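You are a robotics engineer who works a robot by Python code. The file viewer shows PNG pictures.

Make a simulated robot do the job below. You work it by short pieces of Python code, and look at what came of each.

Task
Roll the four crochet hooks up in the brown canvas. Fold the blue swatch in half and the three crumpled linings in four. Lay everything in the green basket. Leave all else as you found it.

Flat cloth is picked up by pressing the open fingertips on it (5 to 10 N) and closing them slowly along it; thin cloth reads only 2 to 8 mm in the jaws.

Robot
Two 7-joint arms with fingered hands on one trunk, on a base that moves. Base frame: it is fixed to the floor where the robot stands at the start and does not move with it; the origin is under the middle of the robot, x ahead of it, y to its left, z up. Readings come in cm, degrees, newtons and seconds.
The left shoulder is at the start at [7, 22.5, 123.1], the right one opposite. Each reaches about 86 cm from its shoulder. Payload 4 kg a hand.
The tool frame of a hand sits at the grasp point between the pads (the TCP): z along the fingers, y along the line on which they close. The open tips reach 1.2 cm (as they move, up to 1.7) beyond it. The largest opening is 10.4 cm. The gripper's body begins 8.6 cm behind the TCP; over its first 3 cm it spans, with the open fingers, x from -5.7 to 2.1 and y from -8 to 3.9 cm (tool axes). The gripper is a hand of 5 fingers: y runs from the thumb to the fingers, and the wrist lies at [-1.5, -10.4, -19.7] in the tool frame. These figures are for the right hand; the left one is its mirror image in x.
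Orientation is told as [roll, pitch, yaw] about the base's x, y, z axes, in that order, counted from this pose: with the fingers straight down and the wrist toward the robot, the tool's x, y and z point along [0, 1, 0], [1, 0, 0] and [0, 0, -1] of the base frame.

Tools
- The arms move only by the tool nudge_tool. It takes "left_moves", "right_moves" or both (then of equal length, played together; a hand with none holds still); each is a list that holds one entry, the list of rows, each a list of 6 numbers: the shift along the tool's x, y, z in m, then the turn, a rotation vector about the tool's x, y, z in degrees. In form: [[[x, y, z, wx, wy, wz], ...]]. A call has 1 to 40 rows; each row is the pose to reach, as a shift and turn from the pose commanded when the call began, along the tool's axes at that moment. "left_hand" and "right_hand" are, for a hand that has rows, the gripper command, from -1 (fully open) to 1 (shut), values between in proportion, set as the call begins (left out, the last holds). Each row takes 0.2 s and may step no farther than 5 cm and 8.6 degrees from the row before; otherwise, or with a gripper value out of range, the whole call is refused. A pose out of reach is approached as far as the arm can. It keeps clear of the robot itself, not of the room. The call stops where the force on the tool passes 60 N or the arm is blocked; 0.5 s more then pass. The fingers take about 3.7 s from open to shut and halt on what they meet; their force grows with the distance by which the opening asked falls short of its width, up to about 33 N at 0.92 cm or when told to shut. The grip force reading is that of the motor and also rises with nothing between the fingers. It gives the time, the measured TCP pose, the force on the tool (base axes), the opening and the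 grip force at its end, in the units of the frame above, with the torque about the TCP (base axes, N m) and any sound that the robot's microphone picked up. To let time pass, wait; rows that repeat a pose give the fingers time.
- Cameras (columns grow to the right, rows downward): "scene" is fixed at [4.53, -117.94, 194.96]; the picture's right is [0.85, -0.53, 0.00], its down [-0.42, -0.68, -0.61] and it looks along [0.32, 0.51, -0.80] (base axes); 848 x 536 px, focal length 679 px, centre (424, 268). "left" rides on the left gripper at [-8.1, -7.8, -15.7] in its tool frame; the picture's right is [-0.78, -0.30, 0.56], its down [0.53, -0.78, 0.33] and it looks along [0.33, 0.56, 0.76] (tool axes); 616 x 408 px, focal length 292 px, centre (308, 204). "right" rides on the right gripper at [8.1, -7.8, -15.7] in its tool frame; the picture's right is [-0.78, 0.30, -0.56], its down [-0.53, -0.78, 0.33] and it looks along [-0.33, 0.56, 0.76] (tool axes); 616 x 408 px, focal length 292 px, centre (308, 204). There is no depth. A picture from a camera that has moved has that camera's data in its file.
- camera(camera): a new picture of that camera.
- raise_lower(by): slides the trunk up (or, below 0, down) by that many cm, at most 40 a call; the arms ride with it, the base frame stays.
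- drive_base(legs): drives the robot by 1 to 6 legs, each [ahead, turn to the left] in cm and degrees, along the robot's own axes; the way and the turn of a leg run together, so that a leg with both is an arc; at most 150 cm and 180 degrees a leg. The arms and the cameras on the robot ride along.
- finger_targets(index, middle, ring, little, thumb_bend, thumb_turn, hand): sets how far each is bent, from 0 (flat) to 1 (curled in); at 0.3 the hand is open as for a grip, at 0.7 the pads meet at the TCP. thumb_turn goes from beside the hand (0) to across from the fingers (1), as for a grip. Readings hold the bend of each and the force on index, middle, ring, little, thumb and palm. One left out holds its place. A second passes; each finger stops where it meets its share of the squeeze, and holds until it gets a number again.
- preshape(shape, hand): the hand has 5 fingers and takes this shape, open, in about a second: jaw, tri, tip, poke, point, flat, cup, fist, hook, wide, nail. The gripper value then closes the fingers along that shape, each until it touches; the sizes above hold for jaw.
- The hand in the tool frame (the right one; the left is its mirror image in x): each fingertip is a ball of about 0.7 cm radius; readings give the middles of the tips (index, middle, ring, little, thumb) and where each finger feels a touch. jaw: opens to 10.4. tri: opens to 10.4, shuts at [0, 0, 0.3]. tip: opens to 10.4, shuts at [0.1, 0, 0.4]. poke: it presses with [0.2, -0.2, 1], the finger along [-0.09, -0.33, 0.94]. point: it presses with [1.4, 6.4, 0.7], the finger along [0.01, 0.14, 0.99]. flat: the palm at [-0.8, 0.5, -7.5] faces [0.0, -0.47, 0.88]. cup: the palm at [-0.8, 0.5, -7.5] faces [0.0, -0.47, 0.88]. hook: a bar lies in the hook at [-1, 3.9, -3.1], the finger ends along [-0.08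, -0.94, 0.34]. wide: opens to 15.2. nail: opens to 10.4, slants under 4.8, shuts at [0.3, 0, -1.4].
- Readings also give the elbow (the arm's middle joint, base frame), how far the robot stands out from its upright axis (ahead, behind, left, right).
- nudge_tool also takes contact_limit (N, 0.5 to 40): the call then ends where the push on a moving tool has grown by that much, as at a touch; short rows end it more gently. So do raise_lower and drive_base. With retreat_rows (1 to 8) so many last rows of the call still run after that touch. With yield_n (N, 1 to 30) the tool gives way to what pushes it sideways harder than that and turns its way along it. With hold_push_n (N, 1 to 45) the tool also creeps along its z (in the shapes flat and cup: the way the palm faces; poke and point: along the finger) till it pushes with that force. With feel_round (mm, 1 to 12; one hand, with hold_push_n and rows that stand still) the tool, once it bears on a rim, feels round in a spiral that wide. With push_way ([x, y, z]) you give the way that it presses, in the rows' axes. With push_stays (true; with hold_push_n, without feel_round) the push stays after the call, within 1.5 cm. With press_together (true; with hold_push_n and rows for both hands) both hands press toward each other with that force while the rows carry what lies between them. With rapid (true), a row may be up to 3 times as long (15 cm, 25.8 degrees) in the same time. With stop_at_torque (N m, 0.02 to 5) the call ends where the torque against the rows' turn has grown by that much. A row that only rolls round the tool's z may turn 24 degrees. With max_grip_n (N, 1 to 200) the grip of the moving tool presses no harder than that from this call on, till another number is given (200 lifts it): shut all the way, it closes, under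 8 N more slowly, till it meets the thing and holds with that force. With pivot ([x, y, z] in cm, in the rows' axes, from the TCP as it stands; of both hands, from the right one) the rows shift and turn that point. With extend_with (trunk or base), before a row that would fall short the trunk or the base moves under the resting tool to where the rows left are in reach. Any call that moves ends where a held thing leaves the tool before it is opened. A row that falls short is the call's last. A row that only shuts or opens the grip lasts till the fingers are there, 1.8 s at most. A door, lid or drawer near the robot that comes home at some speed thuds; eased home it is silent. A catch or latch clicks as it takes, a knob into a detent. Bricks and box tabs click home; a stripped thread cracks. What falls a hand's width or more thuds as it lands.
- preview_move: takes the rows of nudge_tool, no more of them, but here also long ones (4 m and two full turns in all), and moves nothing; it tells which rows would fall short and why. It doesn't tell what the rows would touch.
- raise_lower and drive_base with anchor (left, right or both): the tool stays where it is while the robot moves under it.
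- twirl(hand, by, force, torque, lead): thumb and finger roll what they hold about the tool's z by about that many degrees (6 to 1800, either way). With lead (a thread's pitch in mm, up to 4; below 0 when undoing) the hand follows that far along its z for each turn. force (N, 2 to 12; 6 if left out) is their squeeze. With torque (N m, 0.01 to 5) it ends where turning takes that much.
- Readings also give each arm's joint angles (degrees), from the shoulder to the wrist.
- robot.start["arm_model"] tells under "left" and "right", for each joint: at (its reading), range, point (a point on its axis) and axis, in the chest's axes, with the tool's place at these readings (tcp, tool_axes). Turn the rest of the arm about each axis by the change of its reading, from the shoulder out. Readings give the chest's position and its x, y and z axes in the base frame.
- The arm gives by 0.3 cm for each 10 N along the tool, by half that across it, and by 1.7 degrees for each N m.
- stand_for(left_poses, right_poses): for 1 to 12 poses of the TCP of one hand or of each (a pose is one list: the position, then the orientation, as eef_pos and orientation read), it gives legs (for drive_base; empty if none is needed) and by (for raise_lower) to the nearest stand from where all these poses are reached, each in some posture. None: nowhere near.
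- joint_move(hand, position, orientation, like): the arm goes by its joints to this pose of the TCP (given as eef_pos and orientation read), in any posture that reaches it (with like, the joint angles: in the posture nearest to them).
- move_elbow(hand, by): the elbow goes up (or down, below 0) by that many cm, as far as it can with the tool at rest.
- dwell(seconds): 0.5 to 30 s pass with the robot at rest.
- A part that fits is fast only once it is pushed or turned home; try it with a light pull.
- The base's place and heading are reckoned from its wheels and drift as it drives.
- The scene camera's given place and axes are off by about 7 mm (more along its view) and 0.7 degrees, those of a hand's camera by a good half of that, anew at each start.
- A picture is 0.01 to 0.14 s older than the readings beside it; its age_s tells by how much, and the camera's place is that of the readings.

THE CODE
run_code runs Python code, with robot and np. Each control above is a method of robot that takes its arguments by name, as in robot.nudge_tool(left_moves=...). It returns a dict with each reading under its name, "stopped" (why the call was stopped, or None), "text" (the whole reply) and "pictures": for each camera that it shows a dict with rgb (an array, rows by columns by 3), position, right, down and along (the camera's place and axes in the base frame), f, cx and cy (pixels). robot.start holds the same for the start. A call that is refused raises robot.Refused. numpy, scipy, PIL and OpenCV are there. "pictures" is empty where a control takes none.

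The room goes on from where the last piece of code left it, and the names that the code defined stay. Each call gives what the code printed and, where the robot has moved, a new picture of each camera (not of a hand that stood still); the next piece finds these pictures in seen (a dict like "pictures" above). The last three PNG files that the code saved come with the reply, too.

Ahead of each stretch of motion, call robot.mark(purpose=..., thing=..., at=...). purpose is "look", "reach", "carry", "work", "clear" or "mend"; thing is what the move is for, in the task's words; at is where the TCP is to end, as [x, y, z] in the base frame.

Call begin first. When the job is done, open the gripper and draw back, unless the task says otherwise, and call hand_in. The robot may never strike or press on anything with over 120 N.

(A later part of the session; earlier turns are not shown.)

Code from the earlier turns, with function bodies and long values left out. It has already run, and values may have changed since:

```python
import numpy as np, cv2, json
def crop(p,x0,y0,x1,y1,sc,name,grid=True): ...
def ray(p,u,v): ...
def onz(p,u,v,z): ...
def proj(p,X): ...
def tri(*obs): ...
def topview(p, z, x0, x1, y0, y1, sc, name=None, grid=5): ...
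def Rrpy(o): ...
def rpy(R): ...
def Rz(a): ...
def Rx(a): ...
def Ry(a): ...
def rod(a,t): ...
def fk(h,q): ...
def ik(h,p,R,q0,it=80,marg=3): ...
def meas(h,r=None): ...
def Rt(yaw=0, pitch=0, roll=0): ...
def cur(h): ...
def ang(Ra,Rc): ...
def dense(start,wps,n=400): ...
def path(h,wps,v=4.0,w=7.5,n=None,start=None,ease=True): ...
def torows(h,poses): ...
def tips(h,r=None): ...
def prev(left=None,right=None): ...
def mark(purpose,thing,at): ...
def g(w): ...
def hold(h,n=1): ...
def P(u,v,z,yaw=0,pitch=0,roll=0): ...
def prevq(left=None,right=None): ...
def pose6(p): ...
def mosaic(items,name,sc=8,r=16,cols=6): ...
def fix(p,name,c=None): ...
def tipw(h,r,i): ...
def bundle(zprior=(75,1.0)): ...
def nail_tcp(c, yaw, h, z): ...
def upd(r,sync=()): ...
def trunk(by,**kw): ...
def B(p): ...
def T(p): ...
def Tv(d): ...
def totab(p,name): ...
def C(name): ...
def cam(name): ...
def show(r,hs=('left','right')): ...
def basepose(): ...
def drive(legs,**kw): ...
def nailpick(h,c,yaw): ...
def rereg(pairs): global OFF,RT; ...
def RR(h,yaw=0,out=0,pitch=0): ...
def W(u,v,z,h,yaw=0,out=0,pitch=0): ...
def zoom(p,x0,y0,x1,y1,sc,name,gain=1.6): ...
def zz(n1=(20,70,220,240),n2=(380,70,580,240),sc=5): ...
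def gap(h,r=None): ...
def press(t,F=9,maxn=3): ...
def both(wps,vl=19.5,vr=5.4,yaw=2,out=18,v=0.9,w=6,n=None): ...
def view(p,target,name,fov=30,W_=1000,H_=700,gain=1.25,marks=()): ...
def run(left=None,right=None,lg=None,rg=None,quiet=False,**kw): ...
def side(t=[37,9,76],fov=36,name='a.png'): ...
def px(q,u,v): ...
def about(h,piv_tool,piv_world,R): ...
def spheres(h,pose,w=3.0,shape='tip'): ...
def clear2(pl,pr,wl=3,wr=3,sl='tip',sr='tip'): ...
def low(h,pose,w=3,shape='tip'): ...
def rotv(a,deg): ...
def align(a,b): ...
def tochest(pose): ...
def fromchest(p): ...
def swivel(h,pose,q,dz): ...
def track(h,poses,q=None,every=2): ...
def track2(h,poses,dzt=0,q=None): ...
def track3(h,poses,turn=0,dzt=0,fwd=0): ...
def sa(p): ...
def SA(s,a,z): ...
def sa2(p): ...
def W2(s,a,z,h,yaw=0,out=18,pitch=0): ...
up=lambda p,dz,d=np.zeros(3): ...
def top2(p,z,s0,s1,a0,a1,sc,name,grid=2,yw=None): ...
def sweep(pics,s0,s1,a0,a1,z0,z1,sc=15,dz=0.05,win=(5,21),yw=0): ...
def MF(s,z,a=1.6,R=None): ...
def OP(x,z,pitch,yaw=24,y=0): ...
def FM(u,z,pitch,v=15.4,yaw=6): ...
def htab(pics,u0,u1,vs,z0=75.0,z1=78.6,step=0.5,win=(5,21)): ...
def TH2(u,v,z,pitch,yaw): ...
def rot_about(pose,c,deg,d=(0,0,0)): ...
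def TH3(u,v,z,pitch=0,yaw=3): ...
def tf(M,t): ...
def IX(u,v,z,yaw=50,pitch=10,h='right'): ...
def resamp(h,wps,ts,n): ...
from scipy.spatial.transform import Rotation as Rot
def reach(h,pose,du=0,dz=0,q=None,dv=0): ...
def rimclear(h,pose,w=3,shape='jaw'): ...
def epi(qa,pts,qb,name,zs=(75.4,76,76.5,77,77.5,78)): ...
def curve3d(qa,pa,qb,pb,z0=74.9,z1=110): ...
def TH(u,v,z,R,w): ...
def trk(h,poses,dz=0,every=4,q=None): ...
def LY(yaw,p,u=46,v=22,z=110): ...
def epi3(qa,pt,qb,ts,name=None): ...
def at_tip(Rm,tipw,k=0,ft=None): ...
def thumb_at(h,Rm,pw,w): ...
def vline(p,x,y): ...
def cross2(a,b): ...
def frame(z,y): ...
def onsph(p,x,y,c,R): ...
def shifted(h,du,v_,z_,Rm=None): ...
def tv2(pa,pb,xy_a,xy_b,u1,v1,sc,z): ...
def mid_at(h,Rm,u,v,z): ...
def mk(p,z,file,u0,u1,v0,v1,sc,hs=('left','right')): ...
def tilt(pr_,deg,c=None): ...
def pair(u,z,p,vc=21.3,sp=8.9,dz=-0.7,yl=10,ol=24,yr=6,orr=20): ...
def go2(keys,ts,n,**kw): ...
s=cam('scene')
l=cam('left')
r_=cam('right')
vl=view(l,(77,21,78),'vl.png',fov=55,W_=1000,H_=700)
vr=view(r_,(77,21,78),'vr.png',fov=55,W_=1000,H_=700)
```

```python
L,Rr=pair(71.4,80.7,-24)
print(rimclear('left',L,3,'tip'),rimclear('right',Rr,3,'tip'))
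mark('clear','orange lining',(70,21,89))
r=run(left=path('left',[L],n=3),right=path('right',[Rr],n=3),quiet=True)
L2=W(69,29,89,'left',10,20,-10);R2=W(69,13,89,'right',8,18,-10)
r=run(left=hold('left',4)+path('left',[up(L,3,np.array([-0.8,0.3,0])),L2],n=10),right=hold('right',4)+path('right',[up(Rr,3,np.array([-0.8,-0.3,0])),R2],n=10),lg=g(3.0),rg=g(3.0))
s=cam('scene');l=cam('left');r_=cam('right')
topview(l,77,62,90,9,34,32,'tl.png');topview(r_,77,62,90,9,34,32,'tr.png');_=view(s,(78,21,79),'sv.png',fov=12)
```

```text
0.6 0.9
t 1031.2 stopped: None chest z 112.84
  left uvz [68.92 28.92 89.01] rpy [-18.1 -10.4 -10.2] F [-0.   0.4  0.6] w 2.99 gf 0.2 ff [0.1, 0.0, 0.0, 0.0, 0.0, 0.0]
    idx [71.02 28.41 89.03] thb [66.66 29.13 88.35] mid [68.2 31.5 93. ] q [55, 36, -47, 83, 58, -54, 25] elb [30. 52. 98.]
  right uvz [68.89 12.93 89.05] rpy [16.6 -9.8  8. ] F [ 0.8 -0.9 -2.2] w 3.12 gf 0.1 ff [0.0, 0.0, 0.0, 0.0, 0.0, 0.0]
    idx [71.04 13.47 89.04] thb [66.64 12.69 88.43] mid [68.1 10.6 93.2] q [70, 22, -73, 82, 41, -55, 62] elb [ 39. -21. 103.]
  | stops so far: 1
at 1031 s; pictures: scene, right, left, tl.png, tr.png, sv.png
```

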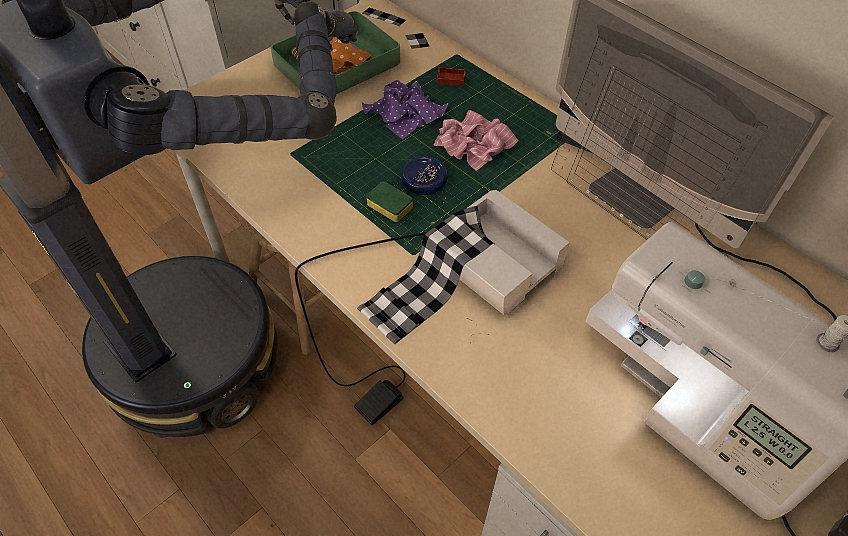

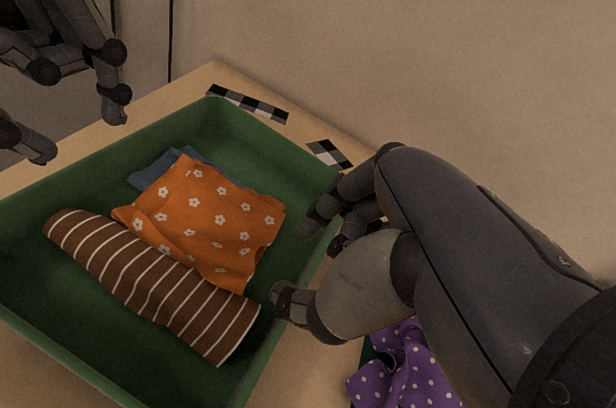

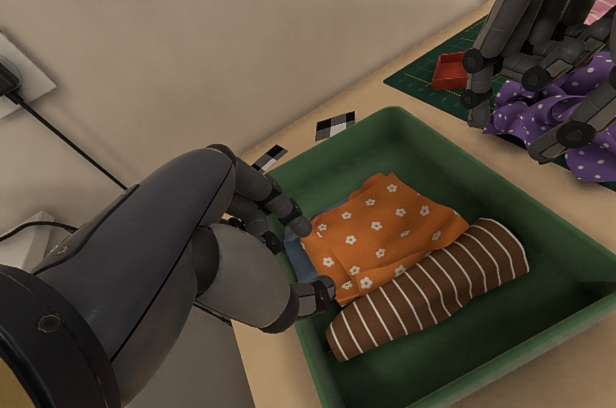

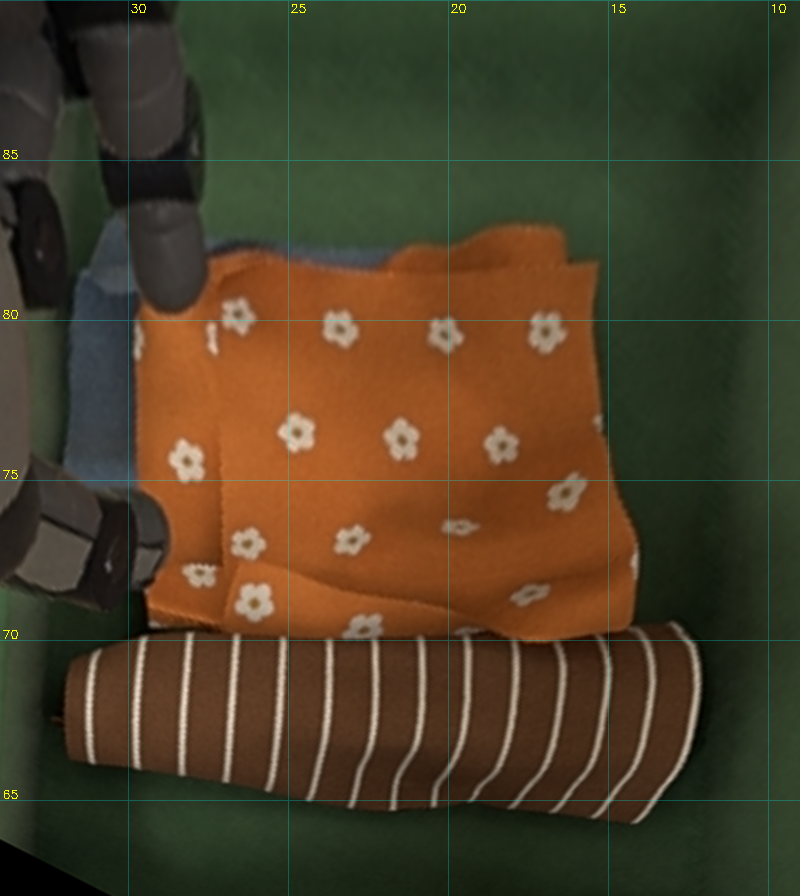

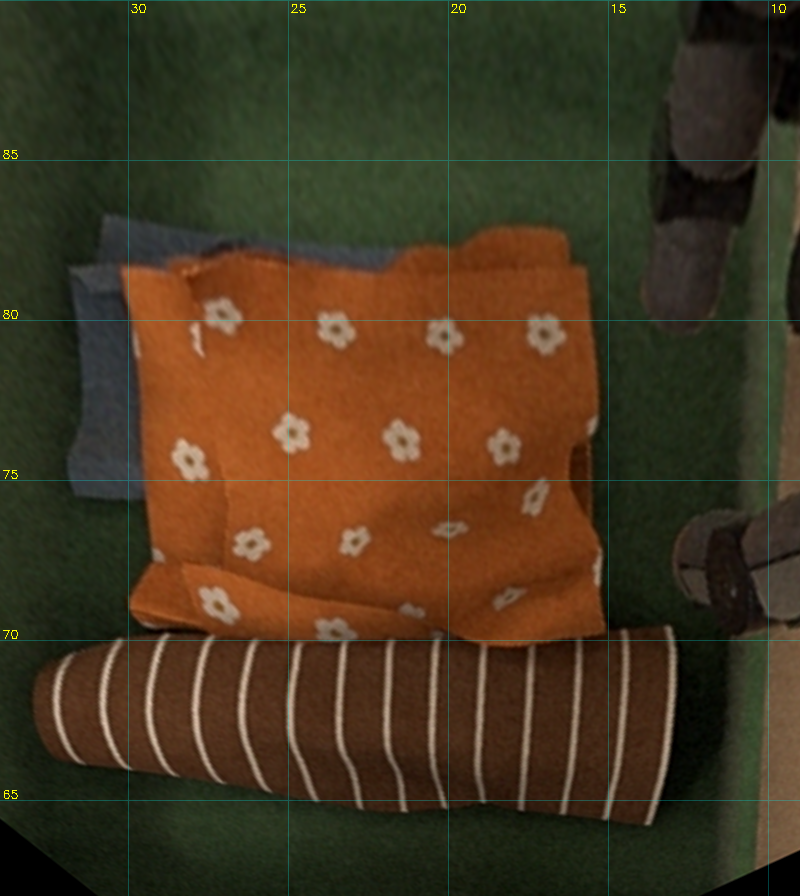

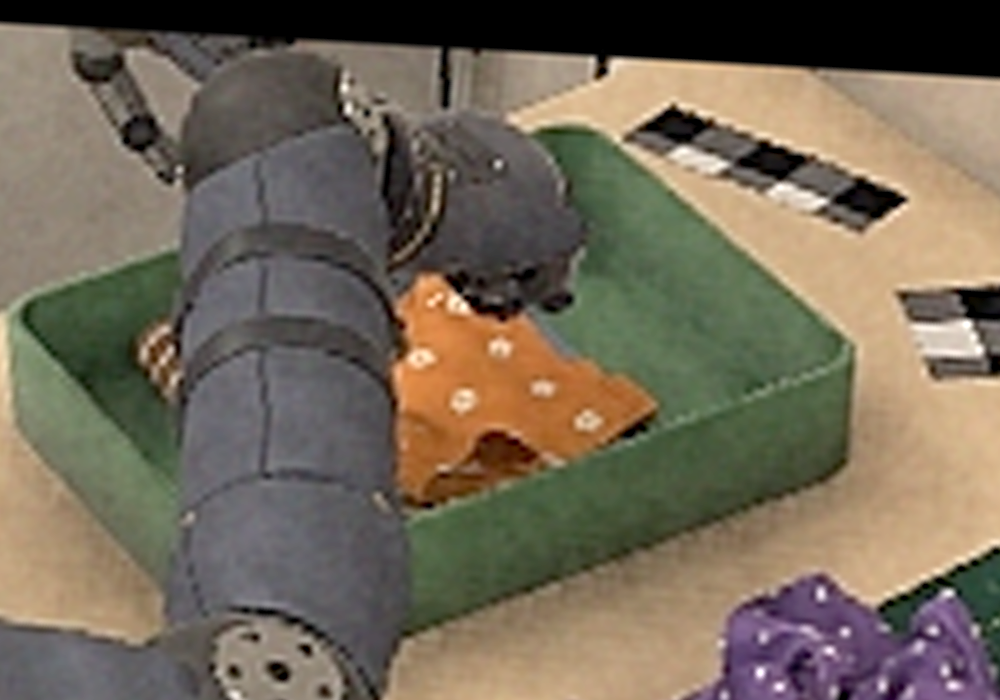

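```python
topview(s,76,60,96,-40,10,20,'ts.png');topview(l,76,60,92,-22,10,28,'tl.png');_=view(s,(77,-6,77),'sv.png',fov=10)
```

```text
at 1031 s; pictures: ts.png, tl.png, sv.png
```

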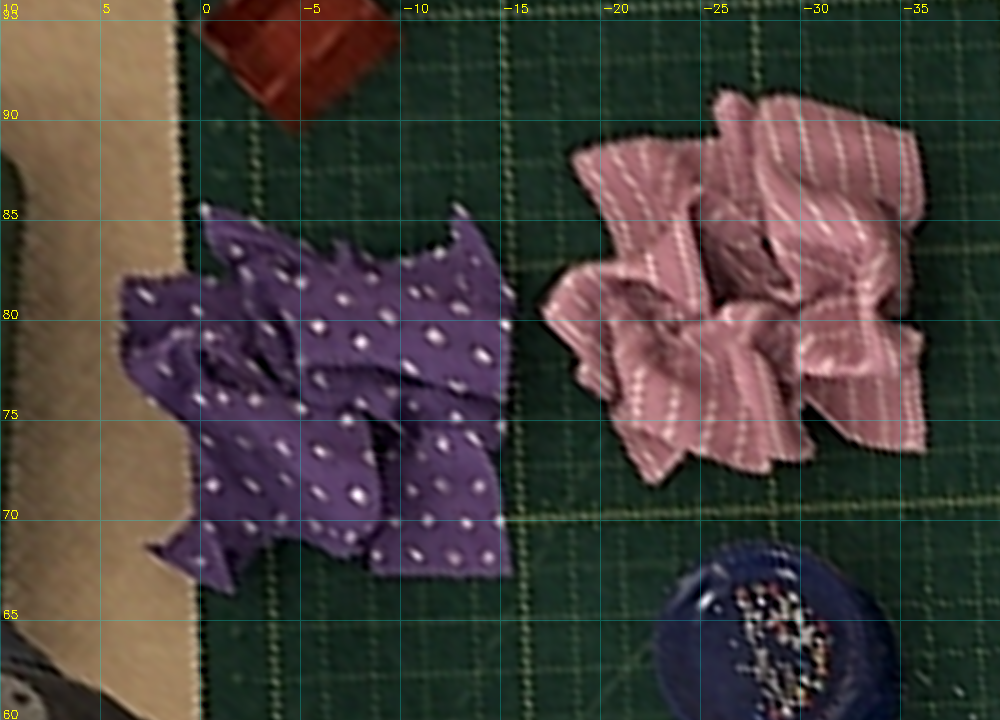

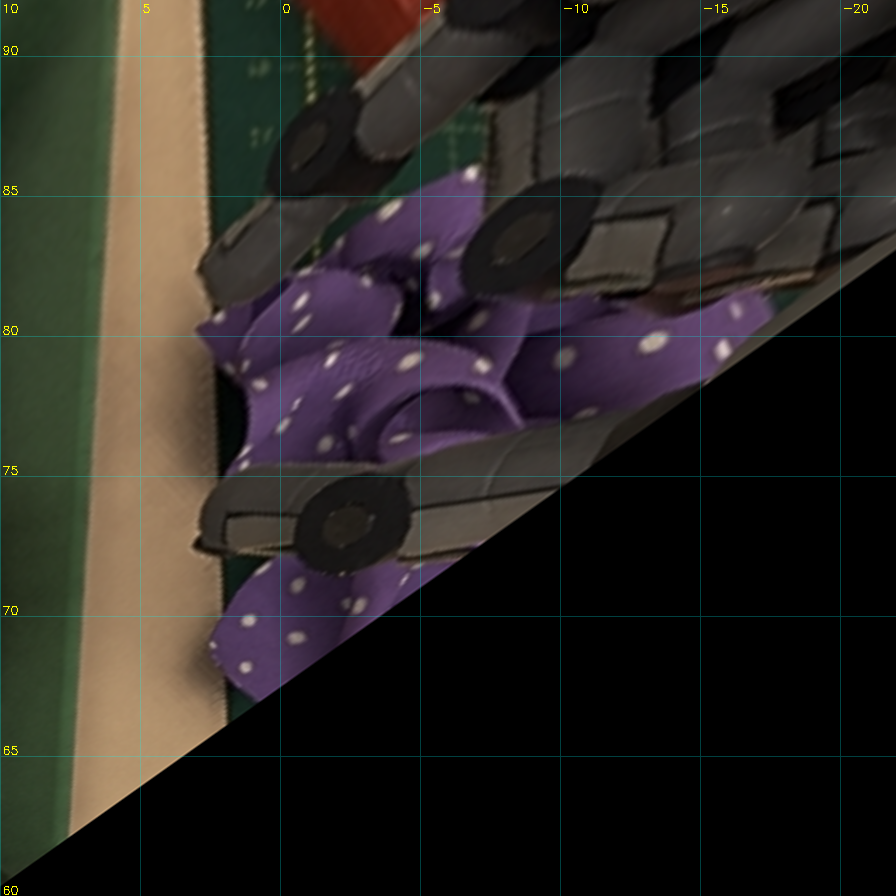

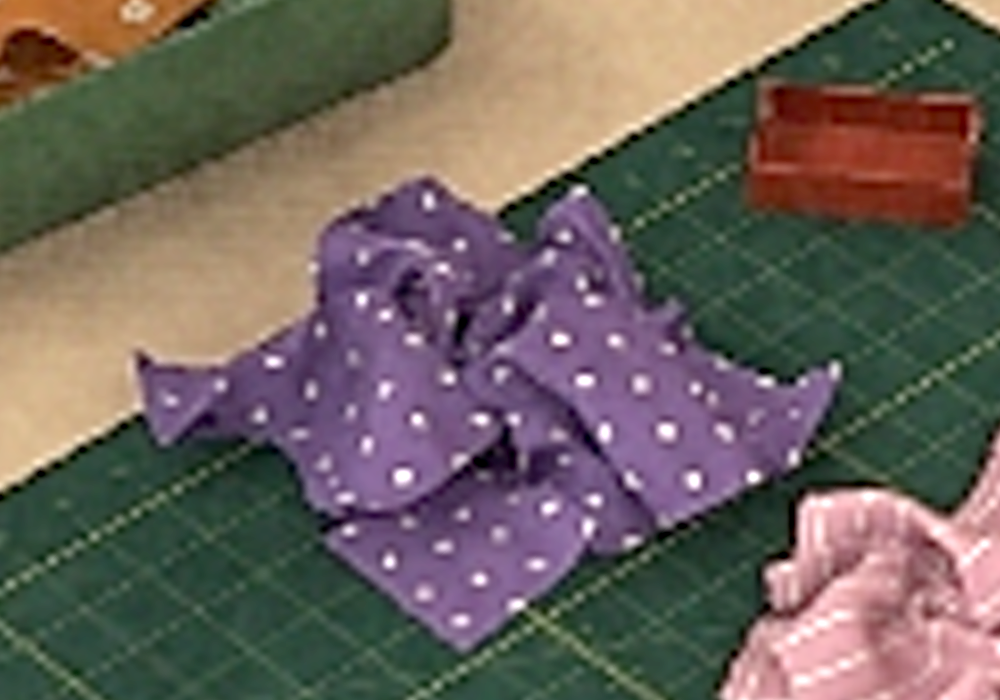

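```python
HL=W(63,6,87,'left',15,18,-8);HR=W(63,-17,87,'right',15,12,-8)
pl=path('left',[W(65,18,90,'left',12,19,-9),HL],n=14);pr=path('right',[W(65,-3,90,'right',12,15,-9),HR],n=14)
print([clear2(a,b,3,3)[0] for a,b in zip(pl,pr)][::2],min(rimclear('left',a,3,'tip') for a in pl));trk('left',pl,every=13);trk('right',pr,every=13)
mark('reach','purple lining: two near corners',HR[0])
r=run(left=pl,right=pr)
s=cam('scene');l=cam('left');r_=cam('right')
vl=view(l,(73,-6,77),'vl.png',fov=55,W_=1000,H_=760);vr=view(r_,(73,-6,77),'vr.png',fov=55,W_=1000,H_=760)
```

```text
[7.6, 8.6, 9.7, 10.7, 11.8, 12.8, 13.7] 5.7
0 [ 56  36 -47  83  58 -55  25] err 0.0 elb(chest) [ 30.  41. -14.] wr [57. 26. -7.]
13 [ 57  13 -59  87  35 -64  48] err 0.0 elb(chest) [ 35.  29. -17.] wr [52.  4. -9.]
0 [ 70  23 -73  82  41 -55  62] err 0.0 elb(chest) [ 37. -33. -10.] wr [55. -9. -7.]
13 [ 65  64 -72  95  73 -42  23] err 0.0 elb(chest) [ 22. -51.  -6.] wr [ 50. -37.  -8.]
t 1034.5 stopped: None chest z 112.9
  left uvz [62.97  5.87 86.87] rpy [-15.7  -8.  -15.3] F [1.  0.9 1.4] w 2.99 gf 0.0 ff [0.0, 0.0, 0.1, 0.0, 0.1, 0.0]
    idx [65.02  5.18 86.8 ] thb [60.72  6.29 86.3 ] mid [62.6  8.3 91. ] q [57, 13, -59, 87, 35, -64, 48] elb [35. 40. 96.]
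  right uvz [ 62.91 -17.11  87.07] rpy [ 9.9 -7.6 15.1] F [ 0.3  1.9 -1.2] w 3.12 gf 0.1 ff [0.0, 0.0, 0.0, 0.0, 0.0, 0.0]
    idx [ 64.99 -16.36  86.96] thb [ 60.69 -17.66  86.53] mid [ 62.4 -19.   91.5] q [66, 64, -73, 96, 73, -42, 23] elb [ 24. -40. 107.]
  | stops so far: 1
at 1034 s; pictures: scene, right, left, vl.png, vr.png
```

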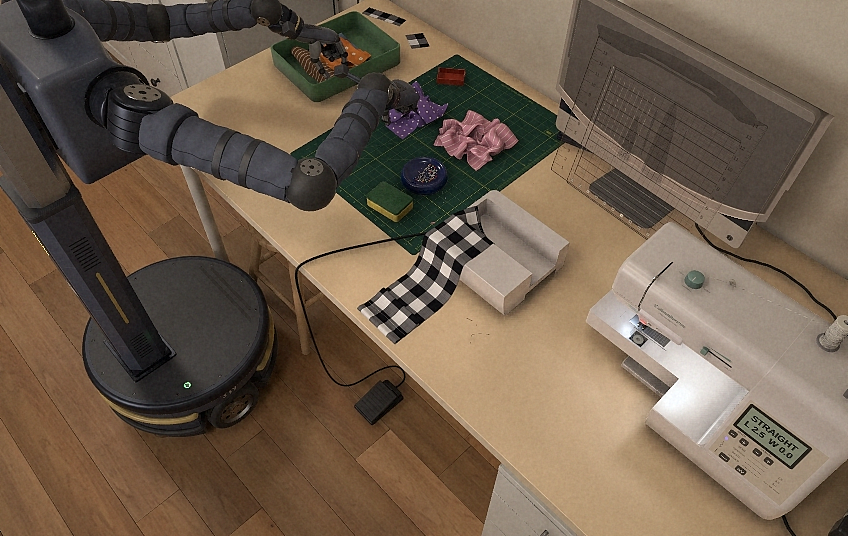

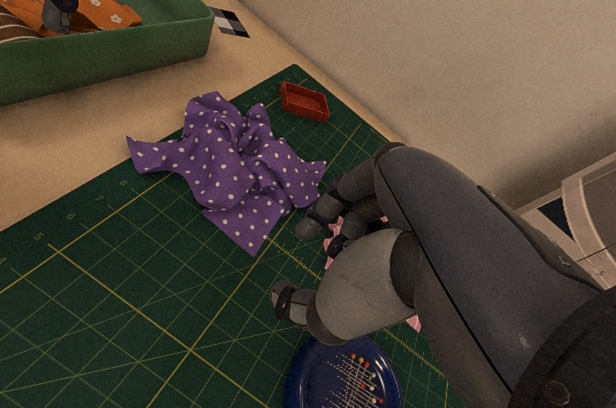

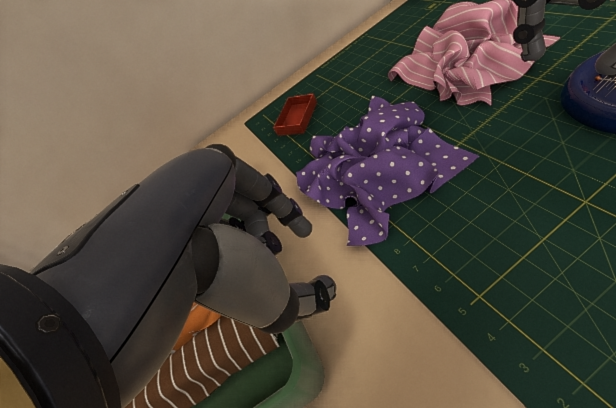

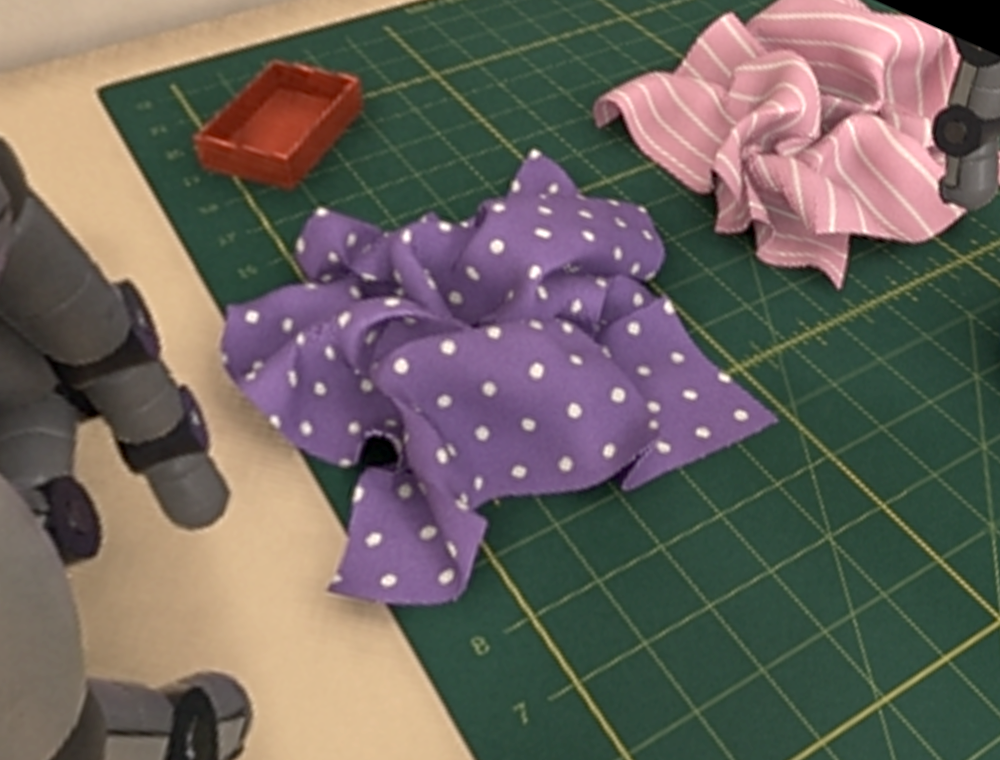

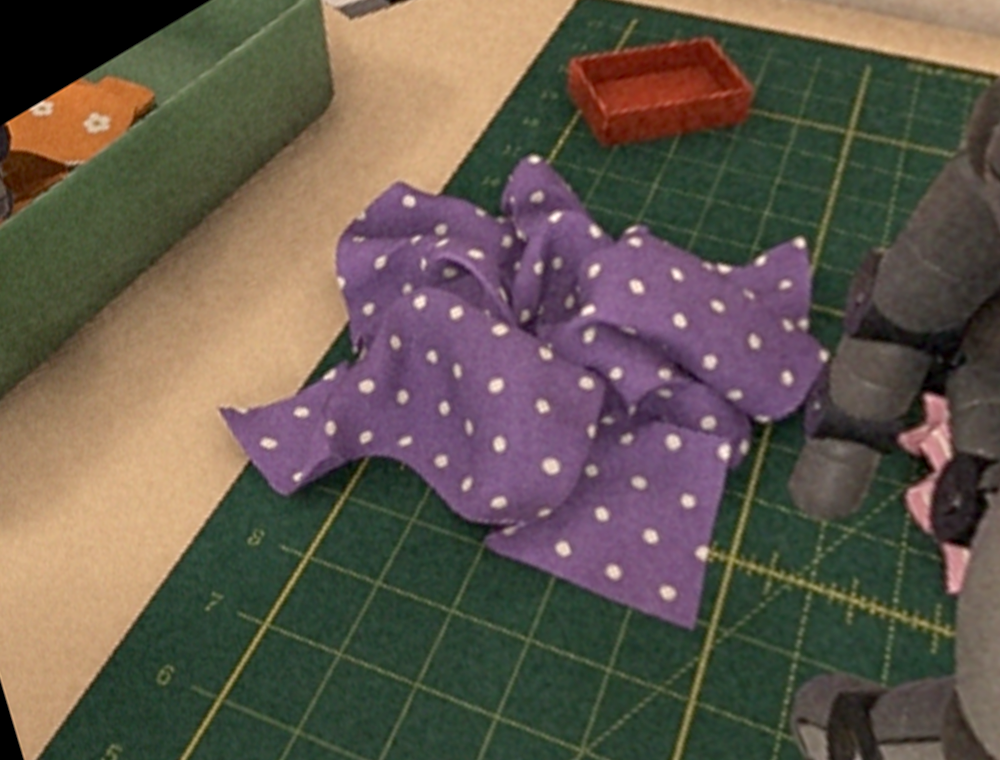

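```python
for n,a,b in [('NL tip',(329,590),(219,408)),('NL dot1',(388,580),(268,442)),('NL dot2',(374,539),(301,412)),('NL dot3',(446,577),(298,477)),('NL kink',(457,600),(285,494)),('NL dot4',(428,532),(330,428)),('NL d5',(404,491),(366,386)),('NR tip',(777,420),(695,628)),('NR d1',(740,414),(668,593)),('NR d2',(702,432),(613,572)),('NR d3',(690,395),(650,536)),('NR d4',(678,357),(688,500)),('NR d5',(663,448),(563,548)),('Z',(622,488),(487,543)),('arch',(536,370),(543,406)),('arch2',(617,395),(551,466))]:
    print(n,tri((vl,*a),(vr,*b)))
_=topview(r_,75.7,62,82,-19,5,40,'tr.png',grid=2);_=topview(l,75.7,62,82,-19,5,40,'tl.png',grid=2)
```

```text
NL tip (array([68.23,  2.55, 76.48]), [0.01, 0.01])
NL dot1 (array([68.17,  0.68, 75.65]), [0.0, 0.0])
NL dot2 (array([69.89,  0.43, 75.5 ]), [0.0, 0.0])
NL dot3 (array([67.4 , -1.02, 75.56]), [0.03, 0.03])
NL kink (array([66.59, -0.98, 75.5 ]), [0.03, 0.03])
NL dot4 (array([69.2 , -1.18, 75.95]), [0.16, 0.16])
NL d5 (array([71.43, -1.26, 75.68]), [0.29, 0.29])
NR tip (array([ 67.73, -14.88,  75.21]), [0.03, 0.03])
NR d1 (array([ 68.52, -13.78,  75.31]), [0.07, 0.07])
NR d2 (array([ 68.46, -11.97,  75.38]), [0.06, 0.06])
NR d3 (array([ 70.14, -12.63,  75.43]), [0.03, 0.03])
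NR d4 (array([ 71.94, -13.35,  75.5 ]), [0.03, 0.03])
NR d5 (array([ 68.5 , -10.23,  75.5 ]), [0.01, 0.01])
Z (array([67.68, -7.94, 75.54]), [0.03, 0.03])
arch (array([73.11, -7.63, 76.43]), [0.12, 0.12])
arch2 (array([70.08, -9.1 , 77.37]), [0.03, 0.03])
at 1034 s; pictures: tr.png, tl.png
```

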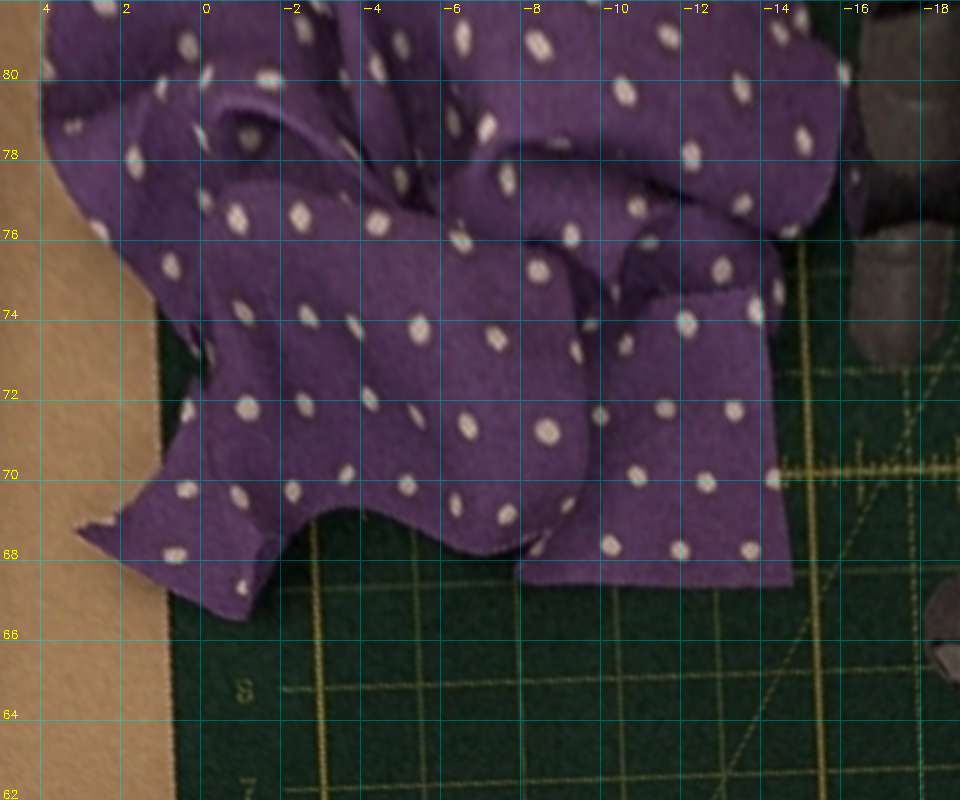

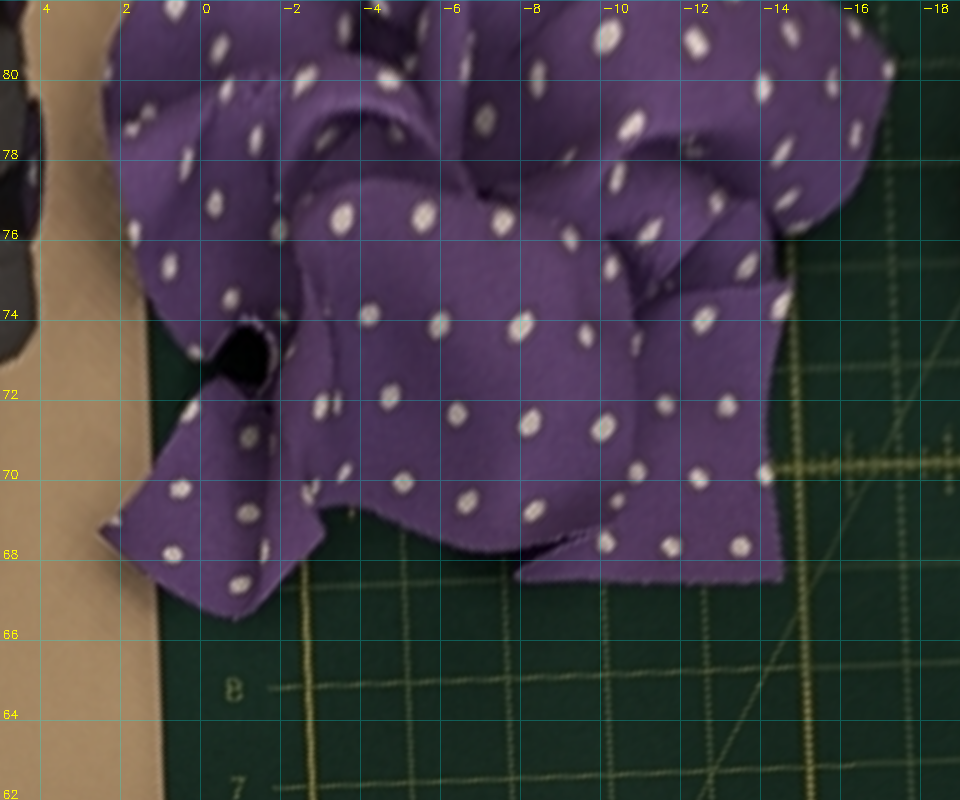

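```python
def lean(Rm,deg):
    """turn about the tool's x so that the thumb goes down by deg"""
    for sgn in (1,-1):
        M=Rm@Rot.from_rotvec([np.radians(sgn*deg),0,0]).as_matrix()
        if (M[2,1]-Rm[2,1])*deg>0:return M
    return Rm
PL=(np.array([68.3,2.15,76.4]),lean(RR('left',72,0,0),4));PR=W(70.55,-12.6,76.7,'right',30,4,0)
for h,Pq in(('left',PL),('right',PR)):
    print(h,reach(h,Pq),rimclear(h,Pq,3.4,'tip'),(Pq[0]+Pq[1]@np.array([0,2.4,0.4])).round(2),(Pq[0]+Pq[1]@np.array([0,-2.4,0.35])).round(2))
print(clear2(PL,PR,3.4,3.2))
for y,o in[(60,0),(60,-10),(72,-10),(72,10),(55,10)]:
    Pq=(PL[0],lean(RR('left',y,o,0),4));print(y,o,reach('left',Pq)[:2],rimclear('left',Pq,3.4,'tip'),clear2(Pq,PR,3.4,3.2)[0])
```

```text
left ([71, -16, -59, 7, 90, -54, -68], 0.3, [37.0, 12.0, -9.0]) 2.0 [69.05 -0.15 76.17] [67.57  4.4  75.88]
right ([66, 38, -76, 59, 86, -44, -13], 0.0, [32.0, -41.0, -10.0]) 19.4 [ 72.61 -11.38  76.3 ] [ 68.46 -13.78  76.35]
(8.0, [69.0, -2.0, 80.0])
60 0 ([66, -6, -65, 32, 78, -48, -37], 0.0) 2.4 7.9
60 -10 ([65, -2, -73, 45, 65, -42, -23], 0.0) 2.8 7.9
72 -10 ([66, -4, -69, 37, 80, -46, -49], 0.0) 2.2 8.2
72 10 ([72, -16, -63, 5, 100, -59, -66], 2.5) 1.7 7.9
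55 10 ([68, -12, -58, 17, 84, -51, -42], 0.0) 2.1 8.2
at 1034 s; pictures: none, as the robot has not moved
```

```python
PL=(np.array([68.35,2.1,76.4]),lean(RR('left',58,-12,0),4))
print(reach('left',PL),rimclear('left',PL,3.4,'tip'))
pl=path('left',[up(PL,5,np.array([-1,0.5,0])),up(PL,1.2)],n=13);pr=path('right',[up(PR,5,np.array([-2,-0.5,0])),up(PR,1.2)],n=13)
print(min(rimclear('left',a,3.4,'tip') for a in pl))
r=run(left=pl,right=pr,lg=g(3.3),rg=g(3.2))
l=cam('left');r_=cam('right')
mk(l,75.6,'tl.png',63,75,-4,8,60);mk(r_,75.5,'tr.png',65,77,-18,-6,60)
```

```text
([65, -1, -75, 48, 60, -42, -16], 0.0, [37.0, 20.0, -14.0]) 3.1
3.2
t 1037.5 stopped: None chest z 112.9
  left uvz [68.42  2.16 77.71] rpy [ 12.5  -4.3 -58.7] F [0.8 0.9 2. ] w 3.17 gf 0.0 ff [0.0, 0.0, 0.1, 0.0, 0.1, 0.1]
    idx [69.62  0.23 77.43] thb [67.26  4.25 77.2 ] mid [68.   2.8 82.5] q [64, -1, -71, 50, 56, -44, -16] elb [37. 32. 99.]
  right uvz [ 70.43 -12.66  77.95] rpy [ 4.1  0.2 30.1] F [0.1 0.3 1.4] w 3.23 gf 0.0 ff [0.1, 0.0, 0.2, 0.0, 0.0, 0.1]
    idx [ 72.44 -11.47  77.53] thb [ 68.36 -13.91  77.62] mid [ 70.7 -13.9  82.6] q [66, 39, -74, 61, 84, -46, -12] elb [ 34. -30. 103.]
  | stops so far: 1
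at 1037 s; pictures: scene, right, left, tl.png, tr.png
```

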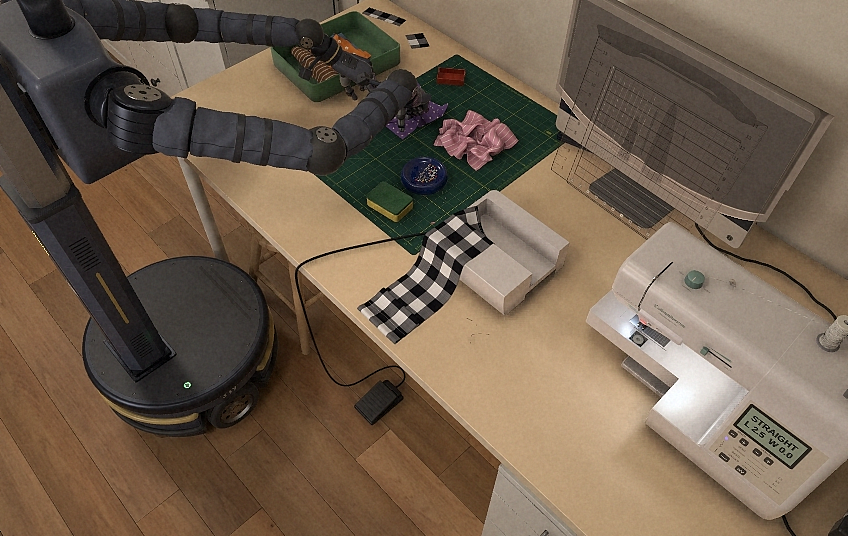

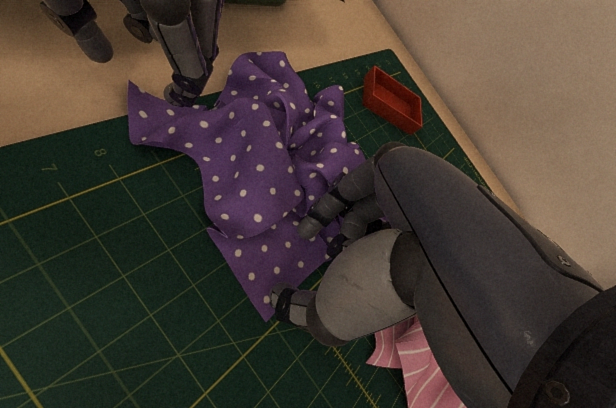

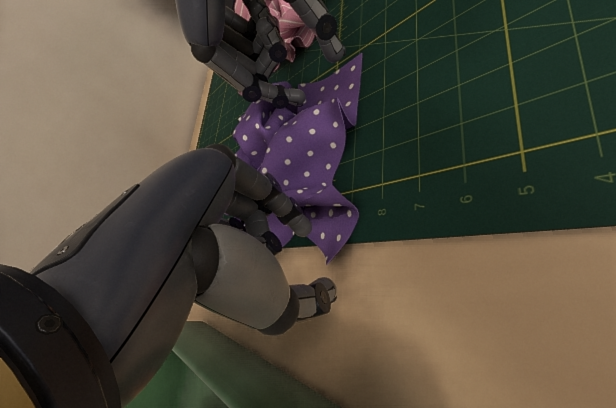

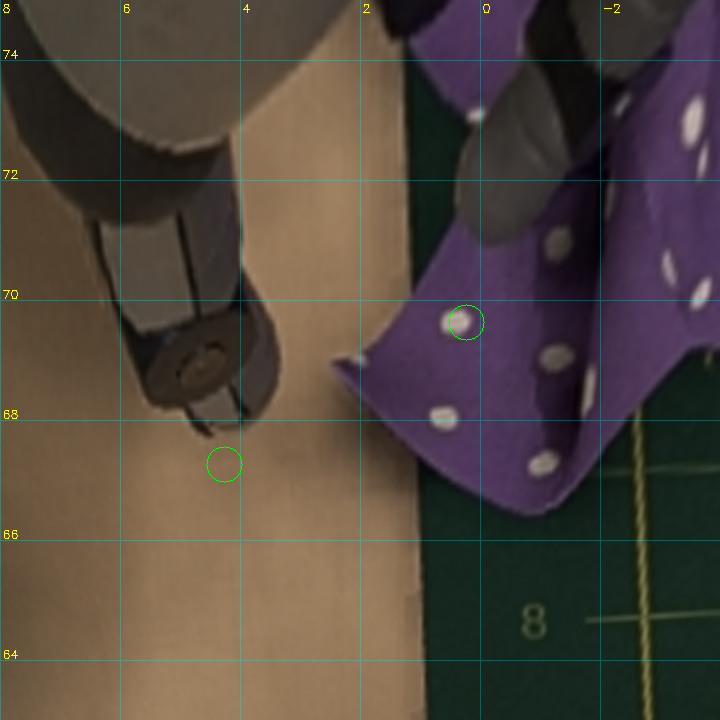

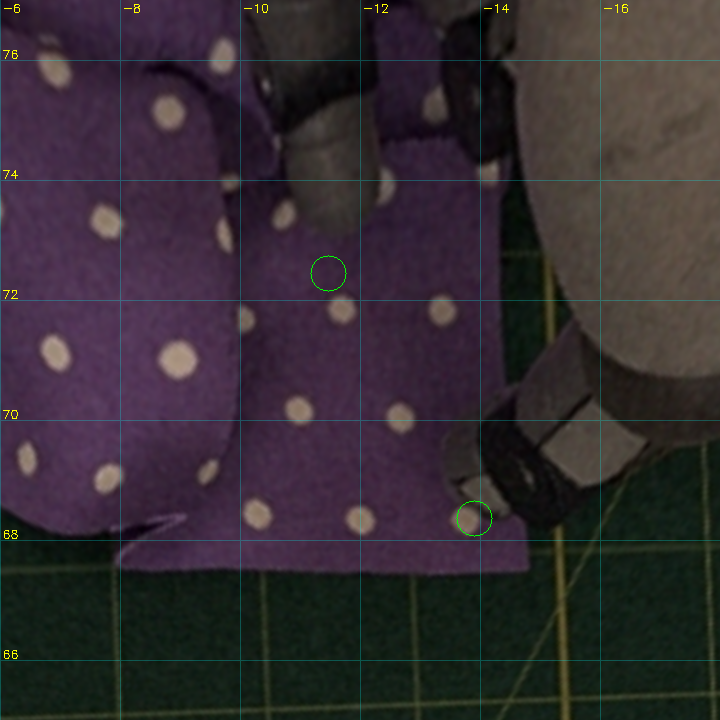

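```python
PR=W(70.55,-12.55,76.7,'right',30,4,0)
mark('work','purple lining: take it by two corners',(69,-5,81))
r=press({'left':PL,'right':PR},6.5)
r=run(left=hold('left',13),right=hold('right',13),lg=1,rg=1,hold_push_n=6,max_grip_n=7.9)
L=cur('left');Rr=cur('right')
r=run(left=[L,L]+path('left',[up(L,4,np.array([-0.5,0,0]))],n=6),right=[Rr,Rr]+path('right',[up(Rr,4,np.array([-1.5,0,0]))],n=6),lg=1,rg=1,max_grip_n=16)
print(r['left_fingertips'],r['right_fingertips'])
r_=cam('right');l=cam('left');_=view(l,cur('left')[0],'vl.png',fov=45,W_=900,H_=700);_=view(r_,(cur('right')[0]+cur('left')[0])/2,'vr.png',fov=65,W_=900,H_=700)
```

```text
t 1039.5 stopped: None chest z 112.92
  left uvz [68.44  2.18 76.43] rpy [ 12.5  -4.2 -58.7] F [-0.7  0.7  5.1] w 3.19 gf 0.0 ff [0.1, 0.0, 0.0, 0.1, 4.3, 0.0]
    idx [69.64  0.25 76.15] thb [67.28  4.27 75.93] mid [68.   2.8 81.2] q [63, -2, -71, 48, 56, -43, -18] elb [37. 31. 99.]
  right uvz [ 70.45 -12.62  76.41] rpy [ 4.  -0.1 30. ] F [-0.2 -1.4  5.8] w 3.28 gf 0.1 ff [0.1, 0.0, 0.1, 0.0, 0.0, 0.0]
    idx [ 72.46 -11.43  76.  ] thb [ 68.38 -13.86  76.07] mid [ 70.7 -13.9  81.1] q [64, 38, -73, 59, 85, -45, -13] elb [ 34. -30. 102.]
  | left_touch: [-, -, -, -, [-0.32, -2.81, 1.19]] | stops so far: 1
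t 1044.7 stopped: None chest z 112.9
  left uvz [68.51  2.16 76.41] rpy [ 12.6  -4.6 -58.7] F [1.  1.7 6.1] w 0.0 gf 7.3 ff [0.0, 0.0, 0.0, 0.0, 0.0, 0.0]
    idx [68.28  1.67 75.86] thb [68.53  2.62 75.99] mid [67.8  2.5 82.2] q [63, -2, -71, 48, 56, -42, -18] elb [37. 31. 99.]
  right uvz [ 70.39 -12.53  76.59] rpy [ 4.  0. 30.] F [-0.8 -2.3  5.9] w 0.0 gf 7.9 ff [0.0, 0.1, 0.0, 0.0, 0.0, 0.0]
    idx [ 70.58 -12.12  76.13] thb [ 69.64 -13.02  76.11] mid [ 70.9 -13.8  82.5] q [64, 38, -73, 59, 84, -45, -13] elb [ 34. -30. 102.]
  | stops so far: 1
t 1046.9 stopped: None chest z 112.88
  left uvz [68.11  2.17 79.97] rpy [ 12.5  -4.3 -58.7] F [0.9 0.1 0. ] w 0.0 gf 3.3 ff [0.0, 0.0, 0.1, 0.0, 0.0, 0.0]
    idx [68.25  1.75 79.52] thb [68.01  2.88 79.74] mid [67.5  2.7 85.1] q [67, 1, -74, 54, 58, -46, -12] elb [ 38.  33. 101.]
  right uvz [ 68.93 -12.64  80.13] rpy [ 4.1  0.1 30. ] F [ 1.8 -0.6 -0.8] w 0.0 gf 16.2 ff [0.1, 0.0, 0.0, 0.0, 0.0, 0.1]
    idx [ 69.12 -12.22  79.67] thb [ 68.26 -13.08  79.76] mid [ 69.4 -13.9  86. ] q [67, 43, -73, 68, 82, -48, -6] elb [ 33. -32. 103.]
  | stops so far: 1
[[-0.2, 0.39, 0.45], [0.89, -0.37, -5.13], [2.5, -0.55, -5.8], [3.64, -0.82, -6.55], [0.24, -0.67, 0.24]] [[0.23, 0.37, 0.48], [-0.91, -0.23, -5.95], [-2.52, -0.43, -6.63], [-3.73, -0.61, -6.97], [-0.08, -0.8, 0.37]]
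at 1047 s; pictures: scene, right, left, vl.png, vr.png
```

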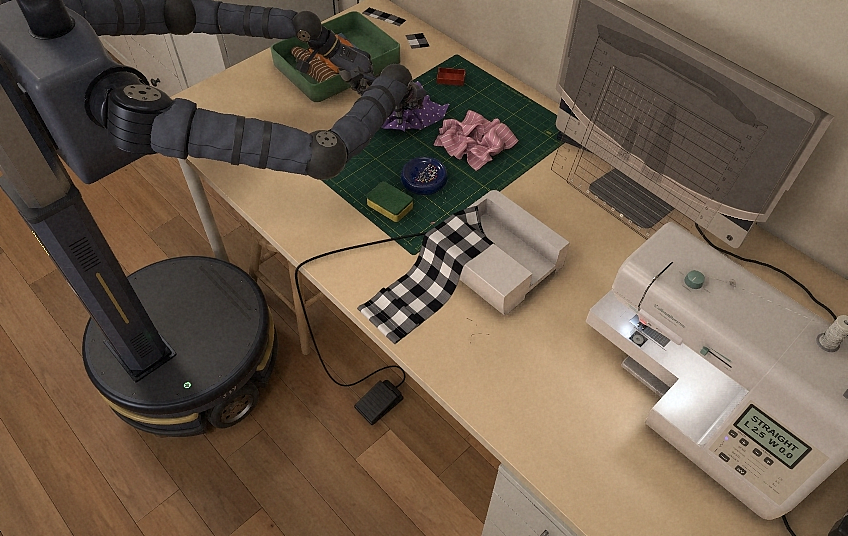

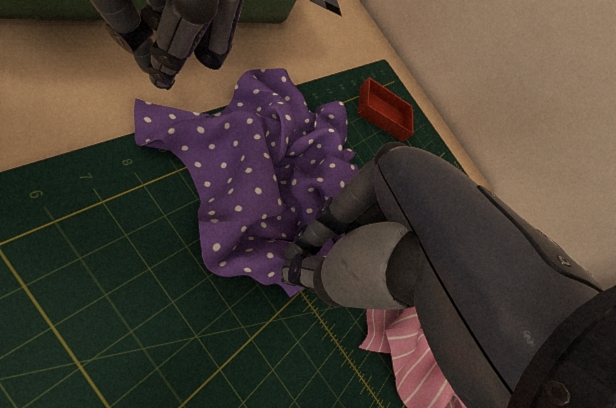

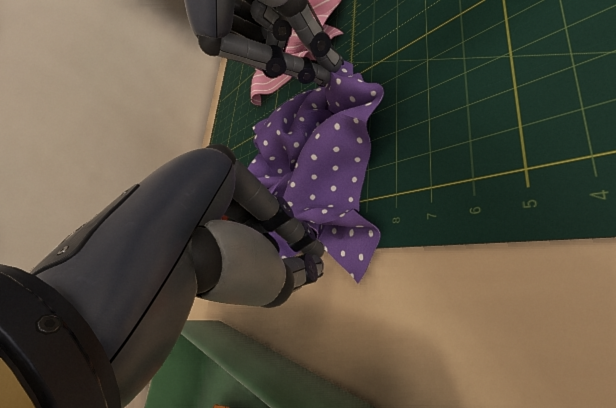

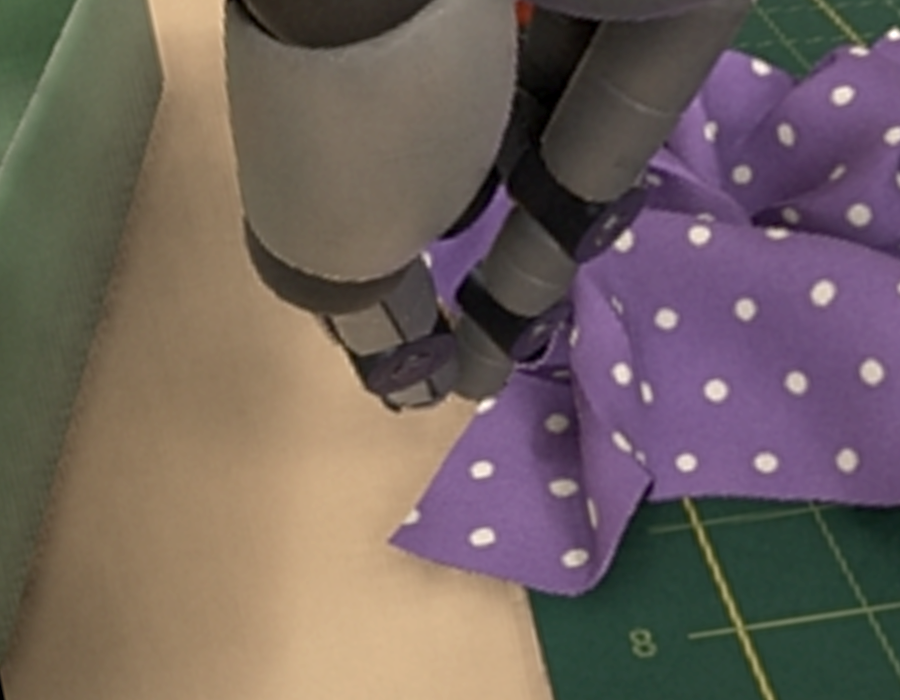

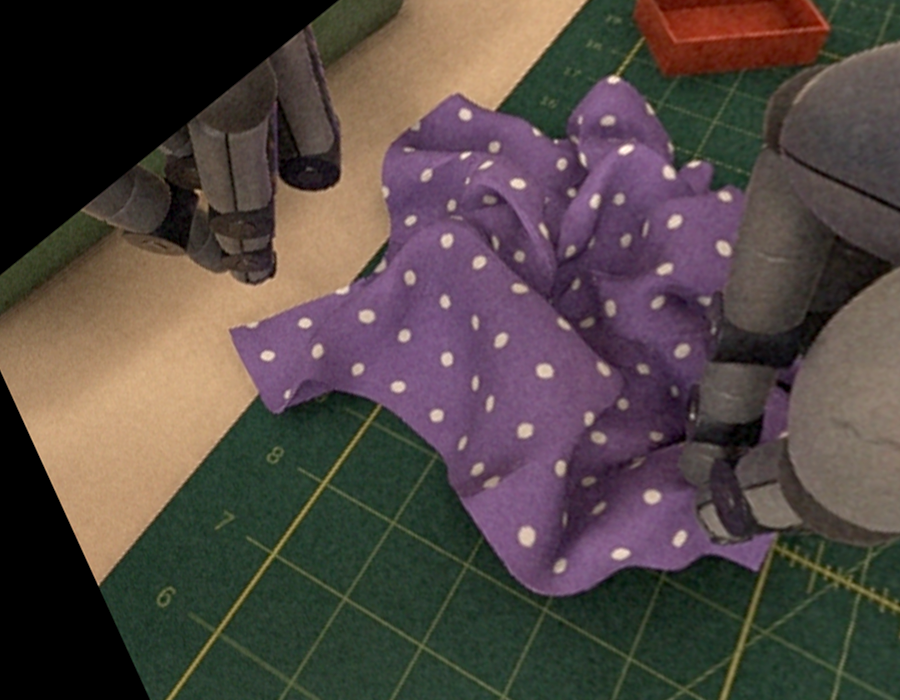

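```python
vl=view(l,cur('left')[0],None,fov=45,W_=900,H_=700);vr=view(r_,(cur('right')[0]+cur('left')[0])/2,None,fov=65,W_=900,H_=700)
for n,a,b in [('tip',(388,542),(230,330)),('d1',(482,537),(267,356)),('d2',(481,469),(304,323)),('d3',(575,557),(290,395)),('kink',(590,594),(277,413)),('d4',(563,487),(318,351)),('ridge end',(652,485),(310,380)),('d5',(622,440),(358,369)),('d6',(622,373),(367,316)),('d7',(686,462),(398,386)),('edge dot',(485,404),(345,290)),('d8',(715,390),(405,335))]:
    print(n,tri((vl,*a),(vr,*b)))
_=topview(l,75.5,62,76,-8,6,55,'tl.png',grid=2);_=topview(r_,75.5,62,76,-8,6,55,'tr.png',grid=2)
```

```text
tip (array([67.74,  3.47, 75.33]), [0.03, 0.03])
d1 (array([67.57,  1.6 , 75.41]), [0.02, 0.02])
d2 (array([69.32,  1.37, 75.46]), [0.02, 0.02])
d3 (array([66.75, -0.11, 75.53]), [0.01, 0.01])
kink (array([65.95, -0.2 , 75.5 ]), [0.06, 0.06])
d4 (array([68.33, -0.11, 75.93]), [0.12, 0.12])
ridge end (array([66.74, -1.37, 77.53]), [0.04, 0.04])
d5 (array([68.68, -1.58, 76.28]), [0.26, 0.26])
d6 (array([69.54, -1.49, 77.69]), [0.01, 0.01])
d7 (array([68.91, -2.95, 75.54]), [0.02, 0.02])
edge dot (array([71.26,  1.01, 75.47]), [0.05, 0.05])
d8 (array([69.19, -3.14, 77.75]), [0.34, 0.34])
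at 1047 s; pictures: tl.png, tr.png
```

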